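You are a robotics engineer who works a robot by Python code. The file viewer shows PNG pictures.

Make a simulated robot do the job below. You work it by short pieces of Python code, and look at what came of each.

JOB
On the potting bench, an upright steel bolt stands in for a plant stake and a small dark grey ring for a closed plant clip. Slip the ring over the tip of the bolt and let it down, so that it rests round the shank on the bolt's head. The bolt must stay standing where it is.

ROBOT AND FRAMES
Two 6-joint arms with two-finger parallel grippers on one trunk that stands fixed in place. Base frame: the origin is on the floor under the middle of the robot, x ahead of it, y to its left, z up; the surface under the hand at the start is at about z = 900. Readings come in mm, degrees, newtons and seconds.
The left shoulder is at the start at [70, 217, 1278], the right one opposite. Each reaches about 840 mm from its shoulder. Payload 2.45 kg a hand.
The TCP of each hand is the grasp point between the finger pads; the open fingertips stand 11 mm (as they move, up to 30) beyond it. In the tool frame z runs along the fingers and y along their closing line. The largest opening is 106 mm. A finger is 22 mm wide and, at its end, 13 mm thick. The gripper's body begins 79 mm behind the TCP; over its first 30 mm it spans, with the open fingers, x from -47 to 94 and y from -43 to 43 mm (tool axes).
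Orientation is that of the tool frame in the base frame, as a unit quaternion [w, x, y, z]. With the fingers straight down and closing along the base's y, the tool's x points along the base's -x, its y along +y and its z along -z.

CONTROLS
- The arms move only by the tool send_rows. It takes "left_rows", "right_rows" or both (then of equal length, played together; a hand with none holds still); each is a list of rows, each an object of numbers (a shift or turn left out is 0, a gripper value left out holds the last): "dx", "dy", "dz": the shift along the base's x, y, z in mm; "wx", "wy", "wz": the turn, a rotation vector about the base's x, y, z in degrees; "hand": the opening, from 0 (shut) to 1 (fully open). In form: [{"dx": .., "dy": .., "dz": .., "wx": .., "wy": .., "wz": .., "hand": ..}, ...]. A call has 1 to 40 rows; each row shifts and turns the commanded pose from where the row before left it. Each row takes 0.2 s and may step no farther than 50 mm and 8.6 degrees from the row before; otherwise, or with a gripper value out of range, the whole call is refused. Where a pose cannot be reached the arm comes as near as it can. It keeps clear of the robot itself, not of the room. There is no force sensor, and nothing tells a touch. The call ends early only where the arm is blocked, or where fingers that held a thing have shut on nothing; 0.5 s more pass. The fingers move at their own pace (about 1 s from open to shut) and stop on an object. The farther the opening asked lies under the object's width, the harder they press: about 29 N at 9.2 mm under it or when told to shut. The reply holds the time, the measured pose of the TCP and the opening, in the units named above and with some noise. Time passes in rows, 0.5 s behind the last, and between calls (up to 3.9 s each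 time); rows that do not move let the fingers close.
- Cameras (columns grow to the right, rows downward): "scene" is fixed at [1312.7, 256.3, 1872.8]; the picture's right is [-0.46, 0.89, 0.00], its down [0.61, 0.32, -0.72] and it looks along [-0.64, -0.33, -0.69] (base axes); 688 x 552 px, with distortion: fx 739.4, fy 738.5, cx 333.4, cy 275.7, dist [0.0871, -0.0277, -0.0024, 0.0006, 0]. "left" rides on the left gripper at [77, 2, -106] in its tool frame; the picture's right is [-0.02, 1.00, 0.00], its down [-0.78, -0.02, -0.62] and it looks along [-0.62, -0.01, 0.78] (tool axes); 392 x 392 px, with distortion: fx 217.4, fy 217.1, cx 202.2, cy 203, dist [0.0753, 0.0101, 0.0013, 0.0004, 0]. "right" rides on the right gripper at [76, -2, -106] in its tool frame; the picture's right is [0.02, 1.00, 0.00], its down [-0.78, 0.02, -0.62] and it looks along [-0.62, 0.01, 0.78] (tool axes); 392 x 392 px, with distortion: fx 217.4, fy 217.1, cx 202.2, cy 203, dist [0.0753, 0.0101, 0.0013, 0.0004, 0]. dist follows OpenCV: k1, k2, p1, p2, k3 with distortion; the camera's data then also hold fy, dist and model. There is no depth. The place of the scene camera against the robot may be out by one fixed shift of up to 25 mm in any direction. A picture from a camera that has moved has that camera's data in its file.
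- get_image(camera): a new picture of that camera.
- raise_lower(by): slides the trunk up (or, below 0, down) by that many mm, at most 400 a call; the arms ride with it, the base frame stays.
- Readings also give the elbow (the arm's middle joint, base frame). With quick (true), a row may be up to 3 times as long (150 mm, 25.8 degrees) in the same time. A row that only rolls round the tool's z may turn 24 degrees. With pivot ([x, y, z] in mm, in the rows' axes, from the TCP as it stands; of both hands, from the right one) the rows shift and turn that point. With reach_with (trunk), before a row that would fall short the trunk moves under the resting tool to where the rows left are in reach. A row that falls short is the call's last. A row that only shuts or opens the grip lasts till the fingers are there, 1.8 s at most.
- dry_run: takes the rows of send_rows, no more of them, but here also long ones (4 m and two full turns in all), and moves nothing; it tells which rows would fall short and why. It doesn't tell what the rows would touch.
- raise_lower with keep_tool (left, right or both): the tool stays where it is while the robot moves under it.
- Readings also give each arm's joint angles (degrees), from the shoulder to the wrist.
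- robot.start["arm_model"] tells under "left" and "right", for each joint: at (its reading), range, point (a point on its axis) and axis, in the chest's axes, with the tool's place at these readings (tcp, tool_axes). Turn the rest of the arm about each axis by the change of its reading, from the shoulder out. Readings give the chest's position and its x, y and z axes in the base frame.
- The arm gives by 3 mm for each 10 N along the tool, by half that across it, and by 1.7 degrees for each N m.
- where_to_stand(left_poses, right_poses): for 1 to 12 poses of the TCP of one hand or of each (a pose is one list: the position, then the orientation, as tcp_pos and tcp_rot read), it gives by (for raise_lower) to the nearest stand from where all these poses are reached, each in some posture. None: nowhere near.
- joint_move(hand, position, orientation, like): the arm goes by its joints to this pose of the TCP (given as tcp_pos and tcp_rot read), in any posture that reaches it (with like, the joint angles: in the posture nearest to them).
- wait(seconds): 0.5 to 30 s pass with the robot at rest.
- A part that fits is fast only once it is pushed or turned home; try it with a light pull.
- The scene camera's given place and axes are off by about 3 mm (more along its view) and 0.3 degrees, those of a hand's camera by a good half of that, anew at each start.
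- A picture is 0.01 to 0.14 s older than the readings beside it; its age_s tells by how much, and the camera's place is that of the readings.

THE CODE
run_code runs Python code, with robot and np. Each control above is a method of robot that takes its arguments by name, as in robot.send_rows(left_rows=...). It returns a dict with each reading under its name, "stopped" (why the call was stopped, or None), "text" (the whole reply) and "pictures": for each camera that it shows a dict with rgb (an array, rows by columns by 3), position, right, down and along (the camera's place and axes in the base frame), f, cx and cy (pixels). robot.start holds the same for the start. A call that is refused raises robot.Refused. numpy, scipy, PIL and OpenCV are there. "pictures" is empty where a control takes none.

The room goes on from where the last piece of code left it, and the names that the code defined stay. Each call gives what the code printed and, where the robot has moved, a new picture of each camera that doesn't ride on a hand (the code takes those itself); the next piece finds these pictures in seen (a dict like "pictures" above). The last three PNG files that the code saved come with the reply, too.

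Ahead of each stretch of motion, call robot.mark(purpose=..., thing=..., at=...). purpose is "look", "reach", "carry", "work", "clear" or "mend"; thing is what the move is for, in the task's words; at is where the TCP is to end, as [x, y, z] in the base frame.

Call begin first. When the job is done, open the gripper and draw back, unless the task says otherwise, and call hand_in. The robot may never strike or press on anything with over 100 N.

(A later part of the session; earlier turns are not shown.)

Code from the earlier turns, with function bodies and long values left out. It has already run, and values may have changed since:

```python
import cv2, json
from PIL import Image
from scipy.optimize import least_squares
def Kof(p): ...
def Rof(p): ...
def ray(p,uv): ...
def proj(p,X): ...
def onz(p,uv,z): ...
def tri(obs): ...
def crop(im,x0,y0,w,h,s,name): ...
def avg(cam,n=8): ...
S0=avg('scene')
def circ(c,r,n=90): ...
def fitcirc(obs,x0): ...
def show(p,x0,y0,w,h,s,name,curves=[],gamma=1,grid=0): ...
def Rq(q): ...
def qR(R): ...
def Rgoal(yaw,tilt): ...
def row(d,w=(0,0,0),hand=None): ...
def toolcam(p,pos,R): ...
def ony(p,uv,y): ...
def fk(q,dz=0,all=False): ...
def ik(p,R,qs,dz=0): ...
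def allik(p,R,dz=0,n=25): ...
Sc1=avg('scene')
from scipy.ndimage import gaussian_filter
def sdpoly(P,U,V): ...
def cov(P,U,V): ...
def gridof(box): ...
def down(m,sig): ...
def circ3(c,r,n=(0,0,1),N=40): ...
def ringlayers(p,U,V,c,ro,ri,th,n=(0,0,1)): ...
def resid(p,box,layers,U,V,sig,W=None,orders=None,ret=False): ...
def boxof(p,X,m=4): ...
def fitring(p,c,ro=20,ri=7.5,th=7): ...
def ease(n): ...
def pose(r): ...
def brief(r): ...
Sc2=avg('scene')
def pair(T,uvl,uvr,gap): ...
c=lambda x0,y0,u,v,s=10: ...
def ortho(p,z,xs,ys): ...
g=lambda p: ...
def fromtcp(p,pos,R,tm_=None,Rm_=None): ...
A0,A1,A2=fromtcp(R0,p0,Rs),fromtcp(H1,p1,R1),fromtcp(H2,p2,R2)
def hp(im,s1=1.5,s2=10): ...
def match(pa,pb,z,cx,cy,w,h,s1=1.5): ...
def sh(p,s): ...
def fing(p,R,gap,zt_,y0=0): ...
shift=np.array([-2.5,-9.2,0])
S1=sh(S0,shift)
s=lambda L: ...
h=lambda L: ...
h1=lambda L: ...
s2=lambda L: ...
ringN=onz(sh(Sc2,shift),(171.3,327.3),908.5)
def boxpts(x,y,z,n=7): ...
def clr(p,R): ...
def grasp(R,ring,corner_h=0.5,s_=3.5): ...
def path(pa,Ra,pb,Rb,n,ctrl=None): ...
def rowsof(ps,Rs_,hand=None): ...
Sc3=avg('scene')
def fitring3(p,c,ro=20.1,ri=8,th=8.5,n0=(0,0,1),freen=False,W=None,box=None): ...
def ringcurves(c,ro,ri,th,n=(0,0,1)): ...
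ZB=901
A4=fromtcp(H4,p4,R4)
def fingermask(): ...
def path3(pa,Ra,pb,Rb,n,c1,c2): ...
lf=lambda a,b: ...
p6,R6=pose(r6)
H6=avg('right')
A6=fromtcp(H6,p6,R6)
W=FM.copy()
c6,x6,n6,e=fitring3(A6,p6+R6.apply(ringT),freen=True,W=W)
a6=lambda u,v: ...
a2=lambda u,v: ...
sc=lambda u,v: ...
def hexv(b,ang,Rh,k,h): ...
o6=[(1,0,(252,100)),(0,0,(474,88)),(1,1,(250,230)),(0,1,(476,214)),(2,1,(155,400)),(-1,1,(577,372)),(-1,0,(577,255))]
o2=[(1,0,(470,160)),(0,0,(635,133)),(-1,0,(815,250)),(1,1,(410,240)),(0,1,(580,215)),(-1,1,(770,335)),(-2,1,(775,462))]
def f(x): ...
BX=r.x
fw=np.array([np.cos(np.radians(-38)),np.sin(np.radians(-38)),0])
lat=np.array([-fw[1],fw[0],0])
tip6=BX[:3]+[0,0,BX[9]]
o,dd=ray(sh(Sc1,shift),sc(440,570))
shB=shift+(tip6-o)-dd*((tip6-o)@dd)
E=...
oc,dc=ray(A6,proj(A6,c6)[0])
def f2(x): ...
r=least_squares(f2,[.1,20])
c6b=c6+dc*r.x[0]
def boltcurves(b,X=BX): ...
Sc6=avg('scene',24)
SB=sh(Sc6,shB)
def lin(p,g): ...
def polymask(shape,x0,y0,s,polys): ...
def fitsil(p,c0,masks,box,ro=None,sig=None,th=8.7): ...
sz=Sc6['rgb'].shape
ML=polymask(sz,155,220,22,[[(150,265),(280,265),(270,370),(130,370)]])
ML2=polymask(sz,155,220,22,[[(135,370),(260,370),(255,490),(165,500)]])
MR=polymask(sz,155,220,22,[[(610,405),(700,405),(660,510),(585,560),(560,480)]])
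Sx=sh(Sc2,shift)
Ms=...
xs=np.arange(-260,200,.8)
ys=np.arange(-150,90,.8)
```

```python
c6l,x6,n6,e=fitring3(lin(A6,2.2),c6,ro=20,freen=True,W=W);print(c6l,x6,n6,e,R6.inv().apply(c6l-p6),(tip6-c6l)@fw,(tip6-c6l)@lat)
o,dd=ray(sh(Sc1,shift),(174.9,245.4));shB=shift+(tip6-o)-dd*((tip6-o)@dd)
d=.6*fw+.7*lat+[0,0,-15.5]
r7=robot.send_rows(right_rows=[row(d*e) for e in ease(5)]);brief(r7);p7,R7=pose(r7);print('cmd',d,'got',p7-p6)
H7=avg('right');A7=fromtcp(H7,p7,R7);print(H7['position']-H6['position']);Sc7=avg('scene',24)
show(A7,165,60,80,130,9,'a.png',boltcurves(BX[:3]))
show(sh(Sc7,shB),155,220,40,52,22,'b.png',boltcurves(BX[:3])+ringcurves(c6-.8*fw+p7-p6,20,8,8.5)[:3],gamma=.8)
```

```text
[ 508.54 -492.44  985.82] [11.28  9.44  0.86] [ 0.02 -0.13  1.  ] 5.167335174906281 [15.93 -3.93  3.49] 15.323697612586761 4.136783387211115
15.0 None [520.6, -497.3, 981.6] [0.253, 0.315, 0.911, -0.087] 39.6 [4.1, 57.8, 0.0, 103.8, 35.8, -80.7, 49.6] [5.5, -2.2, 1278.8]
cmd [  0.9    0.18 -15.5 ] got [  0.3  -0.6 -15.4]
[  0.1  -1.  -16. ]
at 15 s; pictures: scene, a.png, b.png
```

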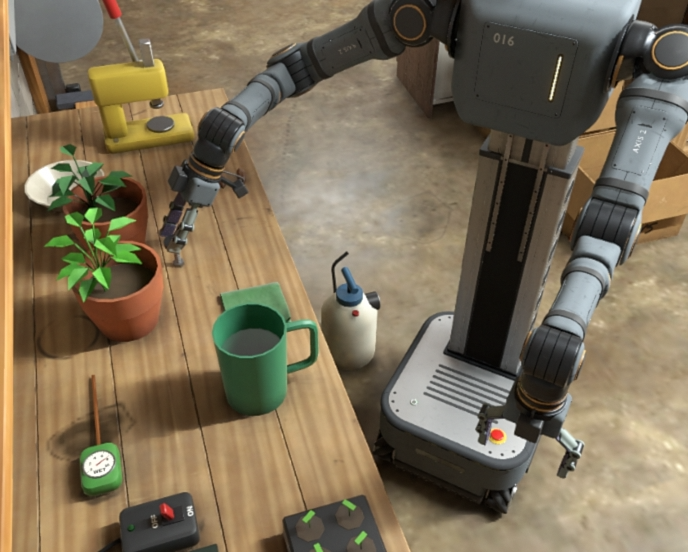

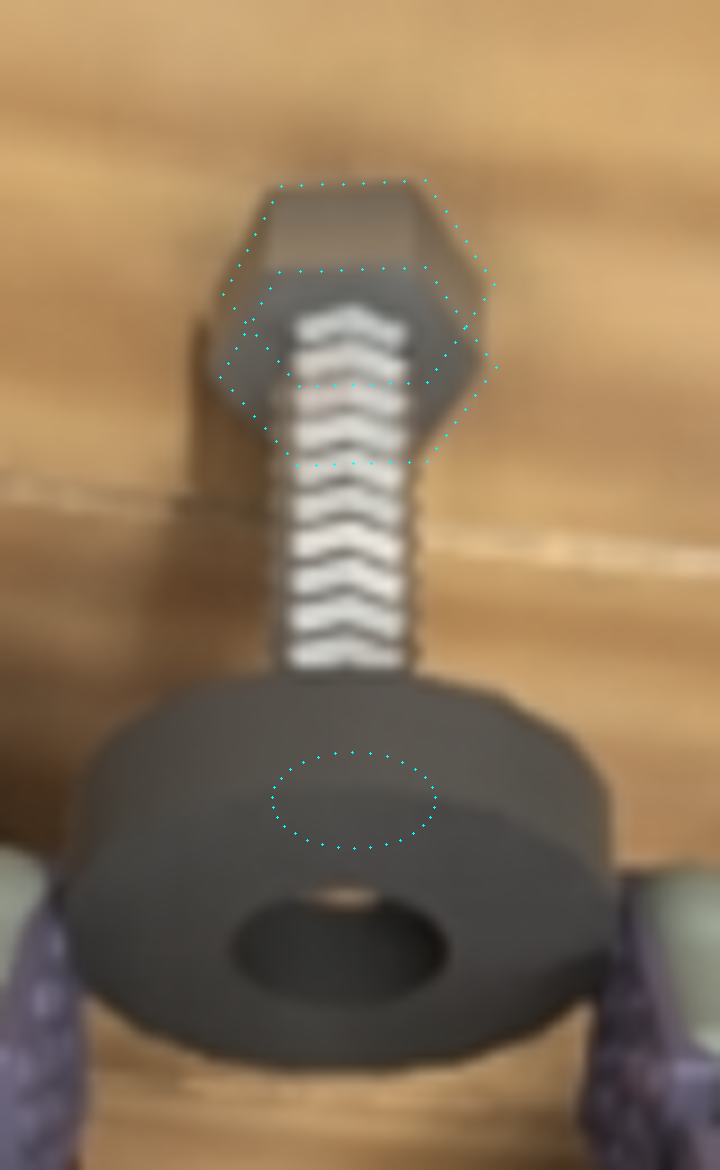

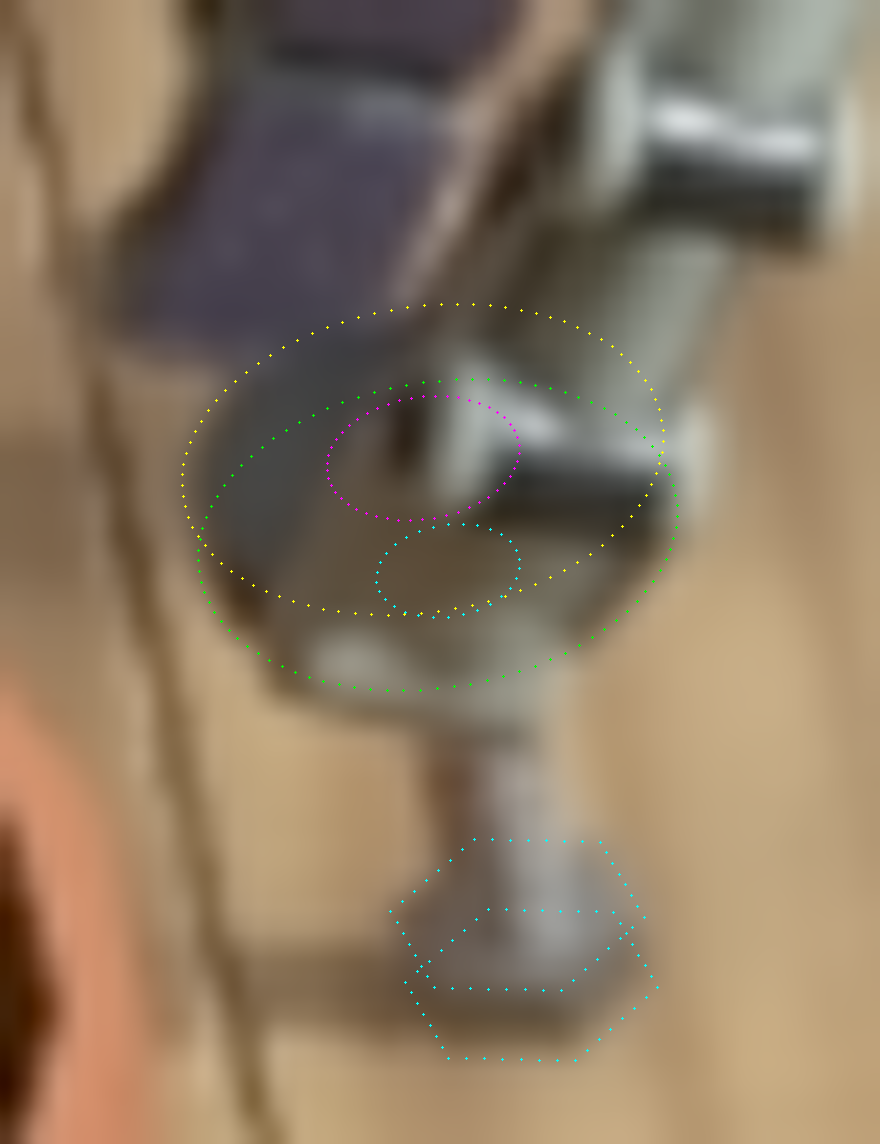

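```python
def scenefit(Sc,cpred):
    SBn=sh(Sc,shB);dv=(proj(SBn,cpred)[0]-proj(SBn,c6-.8*fw)[0])*22
    Ms=[polymask(sz,155,220,22,[np.array(pl)+dv]) for pl in ([(150,265),(280,265),(270,370),(130,370)],[(135,370),(260,370),(255,490),(165,500)],[(610,405),(700,405),(660,510),(585,560),(560,480)])]
    return fitsil(lin(SBn,2.2),cpred,Ms,(155,220,40,52))
def odo(Aa,Ab,regs=((-150,-118,-45,45),(-84,-40,-45,45),(-118,-84,-45,-12))):
    # true camera position of Ab relative to its given one, taking Aa as right
    def patches(p): 
        out=[]
        for x0,x1,y0,y1 in regs:
            a=hp(ortho(p,BX[2],np.arange(x0,x1,.5),np.arange(y0,y1,.5)),1.5,6);out.append((a/a.std()).ravel())
        return np.concatenate(out)
    a=patches(Aa)
    r=least_squares(lambda x:patches(sh(Ab,x-10))-a,[10,10,10],diff_step=.02,loss='soft_l1',f_scale=.3)
    return r.x-10,1-r.fun.var()/2
def headshift(Aa,Ab,dz=0):
    # shift of the head's near faces, by warping through the known model
    b=BX[:3];ang,Rh,hh,L=BX[6:]
    v0,v1=hexv(b,ang,Rh,0,0),hexv(b,ang,Rh,1,0)
    s_,h_=np.meshgrid(np.linspace(-.35,1.35,40),np.linspace(-2.5,hh+2,30))
    X=(v0+s_[...,None]*(v1-v0)+h_[...,None]*np.array([0,0,1])).reshape(-1,3)
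    def smp(p):
        from scipy.ndimage import map_coordinates
        uv=proj(p,X);I=np.stack([map_coordinates(p['f32'][...,k],[uv[:,1],uv[:,0]],order=1) for k in range(3)],1);I=I-I.mean(0);return (I/I.std()).ravel()
    a=smp(Aa)
    r=least_squares(lambda x:smp(sh(Ab,(x[0]-10)*fw+(x[1]-10)*lat+[0,0,dz]))-a,[10,10],diff_step=.01)
    return r.x-10,1-r.fun.var()/2
cr6=c6-.8*fw
print('scene6',scenefit(Sc6,cr6))
e7,cc=odo(A6,A7);print('odo',e7@fw,e7@lat,e7[2],cc,'head',headshift(A6,A7,e7[2]))
rT=R6.inv().apply(cr6-p6)
cr7=p7+R7.apply(rT)+e7
print('bolt-ring',(tip6-cr7)@fw,(tip6-cr7)@lat,(tip6-cr7)[2])
print('scene7',scenefit(Sc7,cr7))
```

```text
scene6 (array([ 0.01,  0.52, 19.76,  0.55]), np.float64(2.5740681282324753))
odo -1.2869416810378271 1.4750919773088056 1.7726149438094119 -0.068264365 head (array([-1.14,  0.91]), np.float32(0.97819865))
bolt-ring 1.1872364171193932 -0.4697076992797944 -13.752420544317602
scene7 (array([-1.95, -0.18, 21.02,  0.81]), np.float64(3.6277021173290307))
at 15 s; pictures: none, as the robot has not moved
```

```python
from scipy.ndimage import map_coordinates
xs=np.arange(-200,0,.4);ys=np.arange(-90,60,.4)
Image.fromarray(np.clip(np.hstack([ortho(A6,ZB,xs,ys),ortho(A7,ZB,xs,ys)]),0,255).astype(np.uint8)).save('a.png')
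def track(Sa,Sb,poly,d0):
    M=polymask(sz,155,220,22,[poly])>0;vv,uu=np.nonzero(M)
    def smp(p,d):
        I=np.stack([map_coordinates(gaussian_filter(p['f32'][150:300,120:240,k].astype(float),.6),[vv-150+d[1],uu-120+d[0]],order=3) for k in range(3)],1);I=I-I.mean(0);return (I/I.std()).ravel()
    a=smp(Sa,(0,0));r=least_squares(lambda d:smp(Sb,d)-a,d0);return r.x,1-r.fun.var()/2
SB=sh(Sc6,shB)
polys=[[(150,170),(280,-250),(450,-250),(350,130),(500,-80),(760,-80),(660,330),(520,540),(300,530),(220,380),(260,220)],[(380,170),(690,170),(680,380),(520,560),(300,540),(230,380)],[(160,170),(280,-250),(450,-250),(340,200)]]
def scenedelta(Sc,cr):
    d0=proj(SB,cr)[0]-proj(SB,cr6)[0]
    for pl in polys:
        d,cc=track(Sc6,Sc,pl,d0);print('  scene: right,down of predicted (mm)',(d-d0)*1.83,round(cc,3))
for dz in (-.5,0,.5):
    hs,cc=headshift(A6,A7,dz);cr7=p7+R7.apply(rT)+hs[0]*fw+hs[1]*lat+[0,0,dz]
    print(dz,hs,cc,'bolt-ring',round((tip6-cr7)@fw,2),round((tip6-cr7)@lat,2),round((tip6-cr7)[2],2));scenedelta(Sc7,cr7)
```

```text
-0.5 [0.77 0.89] 0.98280007 bolt-ring -0.87 0.12 -11.48
  scene: right,down of predicted (mm) [ 0.43 -0.65] 0.989
  scene: right,down of predicted (mm) [ 0.43 -0.82] 0.993
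  scene: right,down of predicted (mm) [ 0.95 -1.24] 0.919
0 [0.35 0.89] 0.98200583 bolt-ring -0.45 0.11 -11.98
  scene: right,down of predicted (mm) [ 0.1  -0.17] 0.989
  scene: right,down of predicted (mm) [ 0.1  -0.34] 0.993
  scene: right,down of predicted (mm) [ 0.62 -0.76] 0.919
0.5 [-0.07  0.9 ] 0.9810601 bolt-ring -0.03 0.11 -12.48
  scene: right,down of predicted (mm) [-0.23  0.31] 0.989
  scene: right,down of predicted (mm) [-0.23  0.13] 0.993
  scene: right,down of predicted (mm) [ 0.29 -0.28] 0.919
at 15 s; pictures: a.png
```

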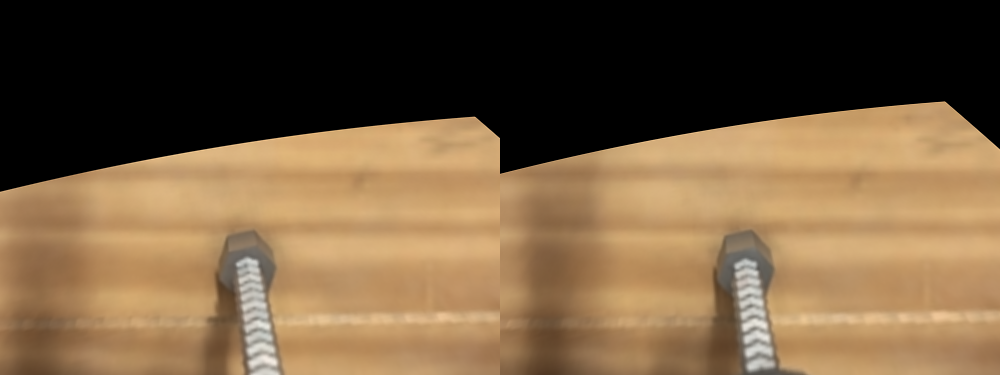

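```python
d=-.35*fw+[0,0,-14]
r8=robot.send_rows(right_rows=[row(d*e) for e in ease(7)]);brief(r8);p8,R8=pose(r8);print('cmd',d,'got',p8-p7)
H8=avg('right');A8=fromtcp(H8,p8,R8);Sc8=avg('scene',16)
show(A8,165,70,80,120,9,'a.png',boltcurves(BX[:3]),gamma=.8)
for dz in (-.7,0,.7):
    hs,cc=headshift(A6,A8,dz);cr8=p8+R8.apply(rT)+hs[0]*fw+hs[1]*lat+[0,0,dz]
    print(dz,hs,cc,'bolt-ring',round((tip6-cr8)@fw,2),round((tip6-cr8)@lat,2),round((tip6-cr8)[2],2));scenedelta(Sc8,cr8)
show(A8,180,145,46,40,22,'b.png',gamma=.6)
```

```text
16.7 None [519.9, -496.4, 967.0] [0.253, 0.315, 0.911, -0.087] 39.6 [3.2, 56.1, 0.0, 103.0, 34.1, -79.4, 49.2] [5.4, -2.2, 1278.8]
cmd [ -0.28   0.22 -14.  ] got [ -0.7   0.9 -14.6]
-0.7 [ 1.77 -0.02] 0.92447346 bolt-ring -0.76 0.75 3.32
  scene: right,down of predicted (mm) [ 0.85 -0.72] 0.978
  scene: right,down of predicted (mm) [ 0.75 -1.22] 0.981
  scene: right,down of predicted (mm) [ 1.37 -0.56] 0.899
0 [ 1.1  -0.01] 0.92238075 bolt-ring -0.1 0.74 2.62
  scene: right,down of predicted (mm) [ 0.32 -0.04] 0.978
  scene: right,down of predicted (mm) [ 0.21 -0.54] 0.981
  scene: right,down of predicted (mm) [0.83 0.12] 0.899
0.7 [0.41 0.  ] 0.9199569 bolt-ring 0.6 0.72 1.92
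  scene: right,down of predicted (mm) [-0.25  0.65] 0.978
  scene: right,down of predicted (mm) [-0.35  0.15] 0.981
  scene: right,down of predicted (mm) [0.27 0.8 ] 0.899
at 17 s; pictures: scene, a.png, b.png
```

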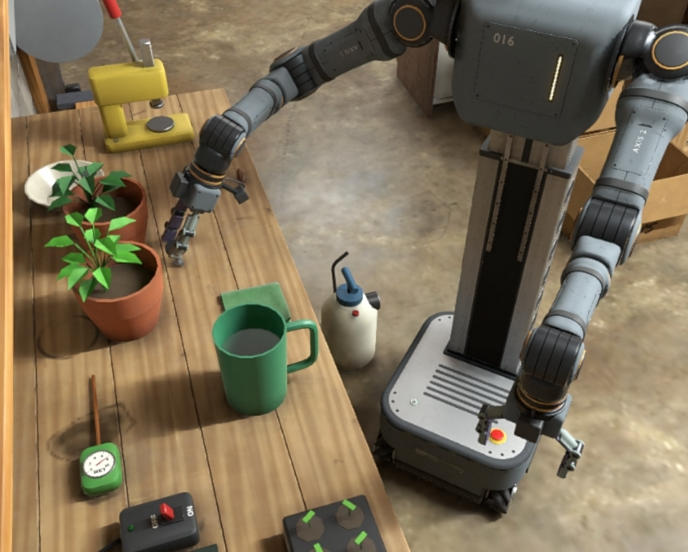

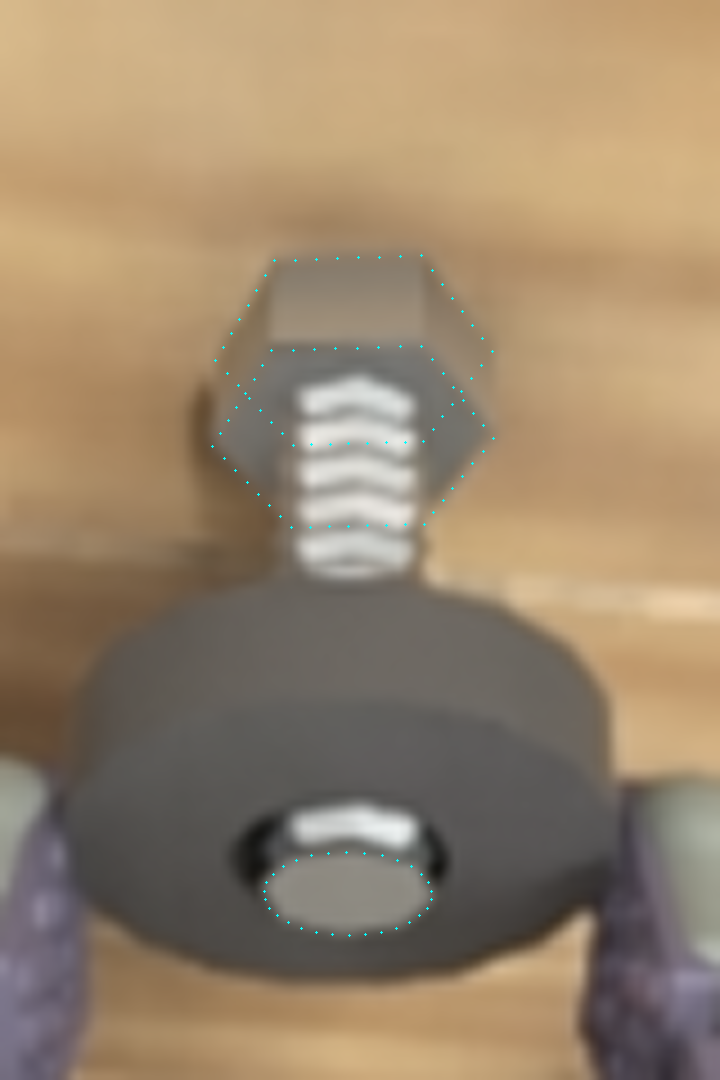

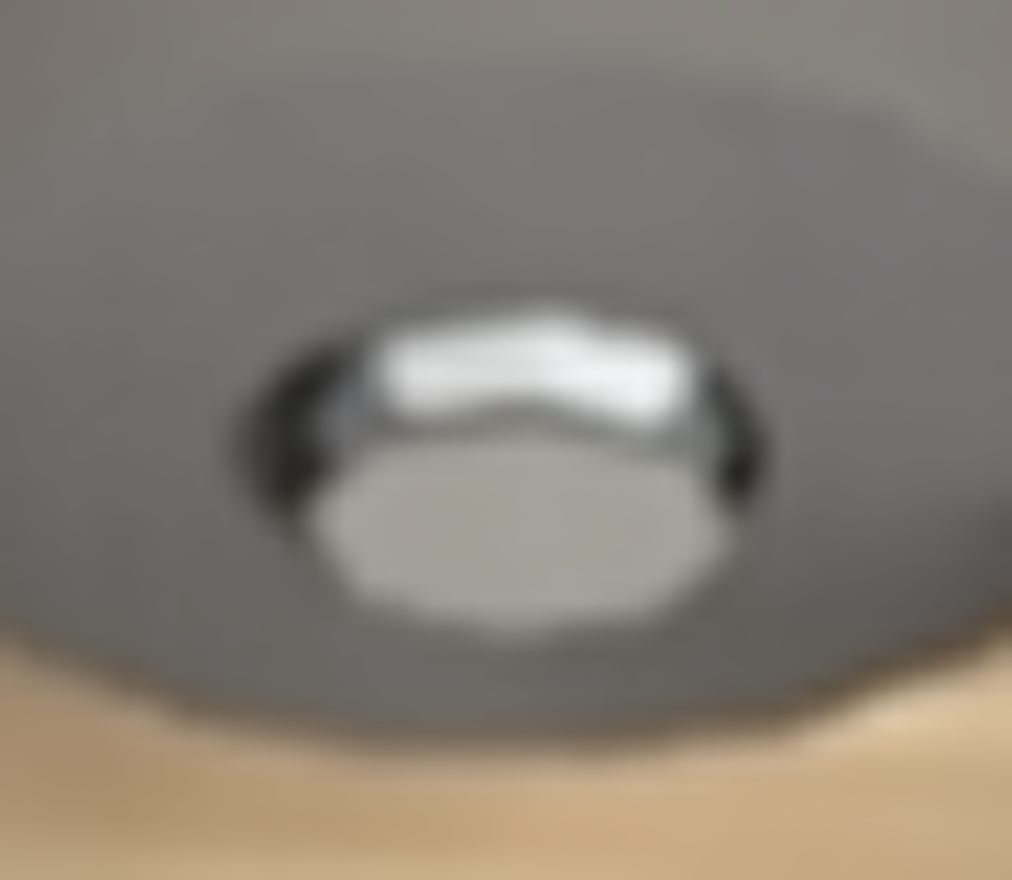

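```python
d=.2*fw+.9*lat+[0,0,-28.8]
r9=robot.send_rows(right_rows=[row(d*e) for e in ease(9)]);brief(r9);p9,R9=pose(r9);print('cmd',d,'got',p9-p8)
H9=avg('right');A9=fromtcp(H9,p9,R9);Sc9=avg('scene',16)
cr9=p9+R9.apply(rT);print((tip6-cr9)@fw,(tip6-cr9)@lat,(tip6-cr9)[2]);scenedelta(Sc9,cr9)
show(A9,150,120,105,120,9,'a.png',boltcurves(BX[:3])+ringcurves(cr9,20,8,8.3)[:1],gamma=.8)
show(Sc9,145,215,70,70,13,'b.png',gamma=.8)
```

```text
18.8 None [520.1, -497.0, 939.8] [0.254, 0.315, 0.911, -0.086] 39.6 [2.3, 51.9, 0.0, 100.6, 30.2, -77.0, 47.5] [5.4, -2.1, 1278.8]
cmd [  0.71   0.59 -28.8 ] got [  0.2  -0.6 -27.2]
0.45388539985823106 1.02410442987735 29.81775154881541
  scene: right,down of predicted (mm) [0.11 2.44] 0.946
  scene: right,down of predicted (mm) [0.14 1.96] 0.975
  scene: right,down of predicted (mm) [1.03 0.78] 0.734
at 19 s; pictures: scene, a.png, b.png
```

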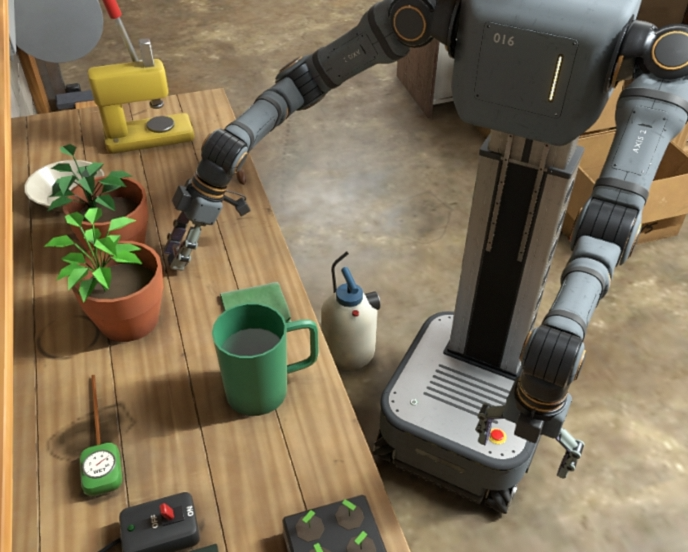

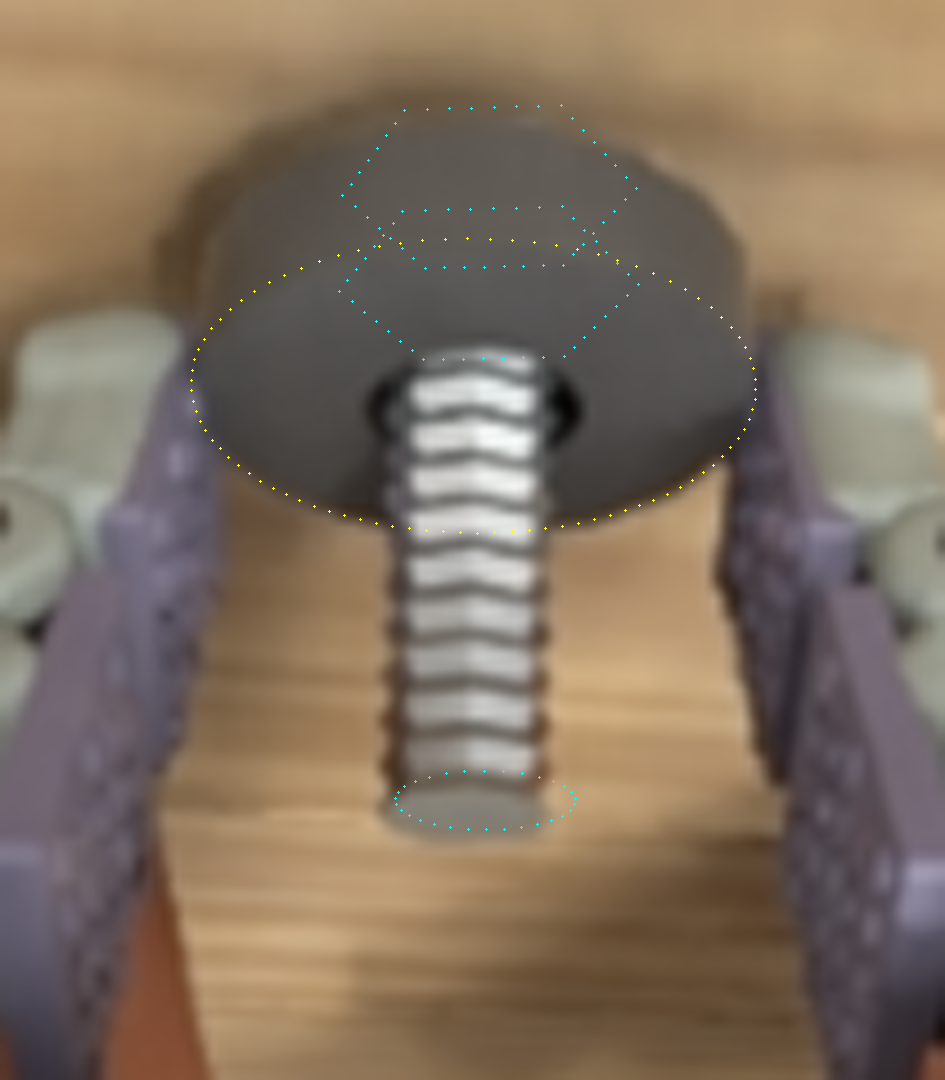

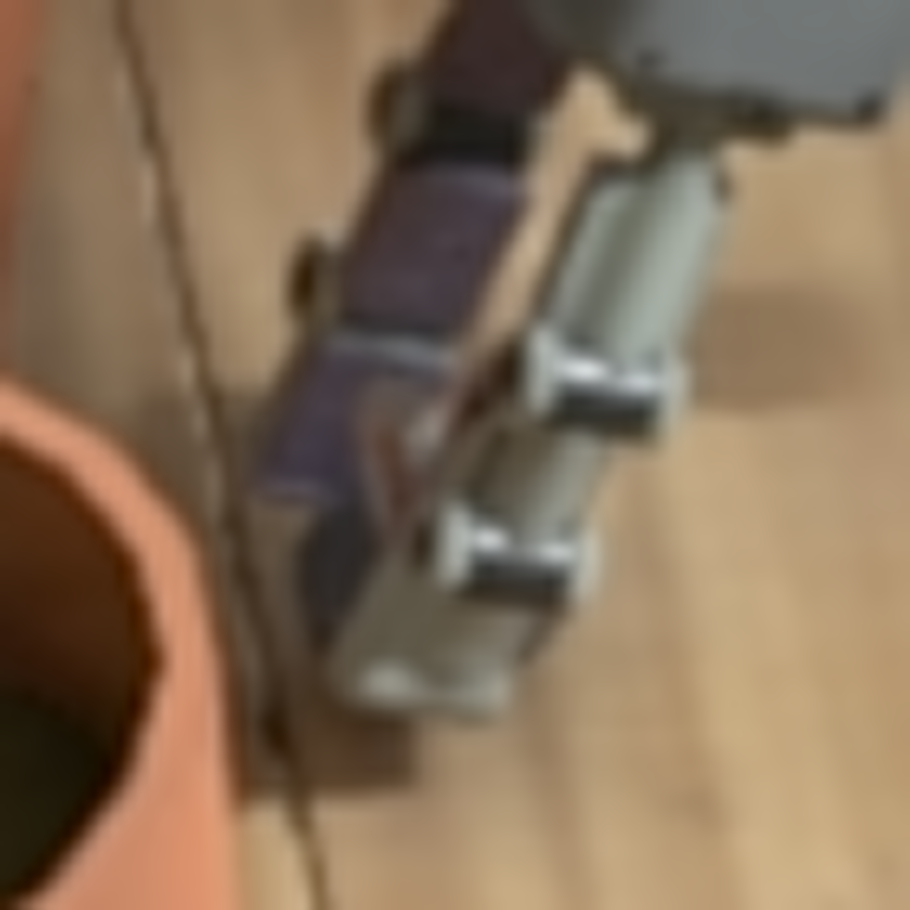

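```python
pe=np.array([482,-440,1035.])
ps,Rr=path(p9,R9,pe,R9,9,ctrl=p9+[-20,16,55])
back=rowsof(ps,Rr)
for i,rw in enumerate(back):
    if i>=5: rw['hand']=1.0
rows=[row([0,0,-.6]),row([0,0,0],hand=58/106),row([0,0,0])]+back
print([clr(a,b)['pot2'] for a,b in zip(ps,Rr)],[round(float((a-p9)@lat),1) for a in ps],ps[:,2],ik(pe,R9,np.array(r9['right_joint angles'])))
t=robot.dry_run(right_rows=rows)['text'];print(t);assert 'every row is in reach' in t
robot.mark(purpose='clear',thing='dark grey ring',at=pe.tolist())
r10=robot.send_rows(right_rows=rows);brief(r10);p10,R10=pose(r10)
H10=avg('right');A10=fromtcp(H10,p10,R10);Sc10=avg('scene',16)
show(A10,0,0,392,392,3,'a.png',gamma=.8)
show(sh(Sc10,shB),155,230,48,48,20,'b.png',boltcurves(BX[:3])+ringcurves(BX[:3]+[0,0,16.6],20,8,8.3)[:1],gamma=.8)
```

```text
[(37.8, 'f-'), (38.3, 'f-'), (40.1, 'f-'), (43.5, 'f-'), (49.3, 'f-'), (58.0, 'f-'), (67.5, 'f-'), (76.5, 'f-'), (83.2, 'f-'), (85.9, 'f-')] [0.0, 0.0, 0.4, 1.6, 3.9, 7.4, 11.9, 16.5, 20.0, 21.5] [ 939.8   943.55  953.45  967.32  983.1   998.9  1013.16 1024.62 1032.23 1035.  ] (array([ -0.83,  71.11,   0.  , 119.97,  44.76, -85.57,  65.65]), np.float64(1.3349171847012891e-13), np.float64(-0.41888605025992537))
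every row is in reach
22.4 None [483.3, -440.7, 1034.9] [0.255, 0.315, 0.91, -0.087] 105.7 [-2.1, 73.7, 0.0, 120.5, 45.9, -83.8, 67.4] [5.2, -2.1, 1278.8]
at 22 s; pictures: scene, a.png, b.png
```

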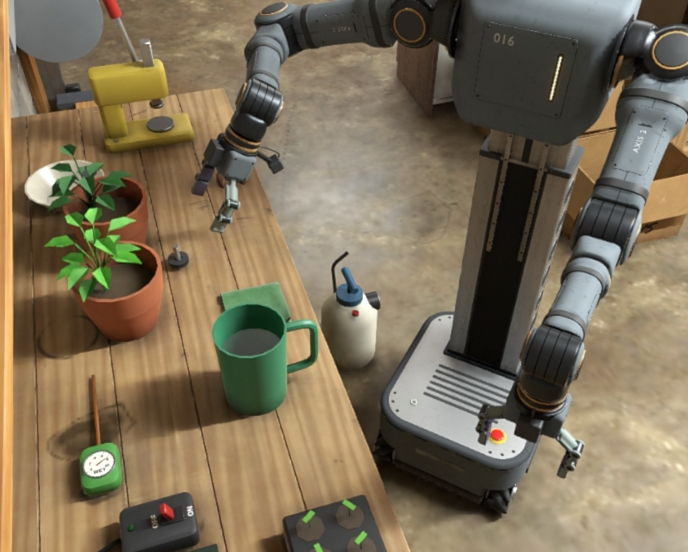

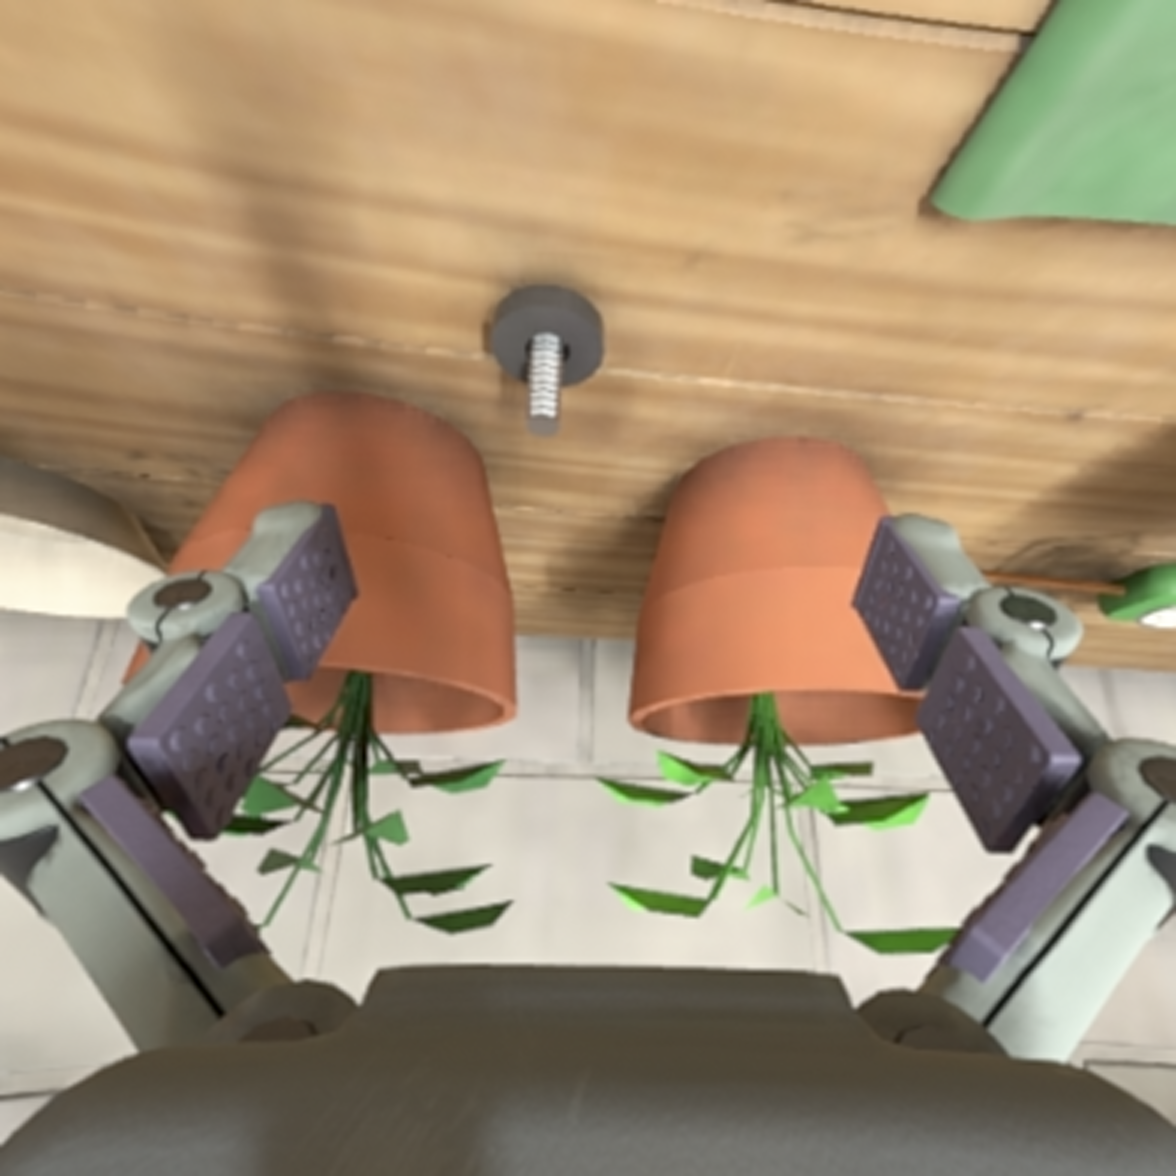

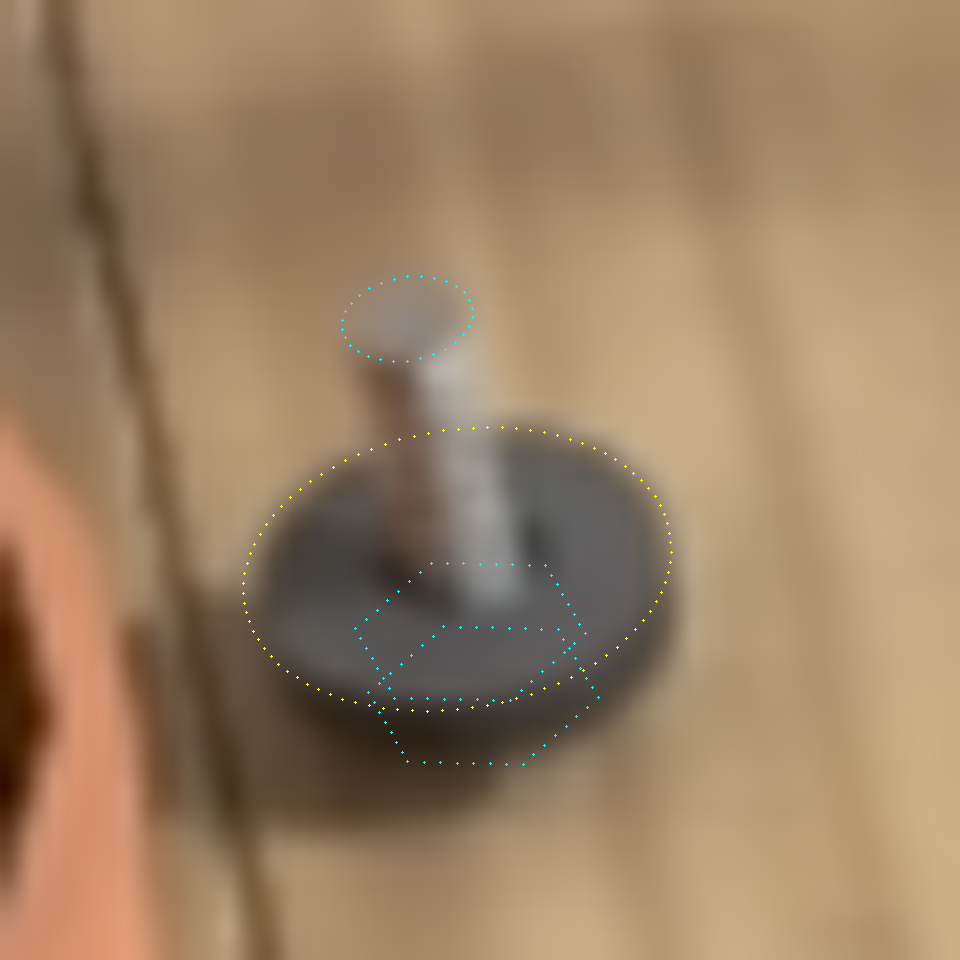

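Request:
hand_in()

```text
Handed in.
```

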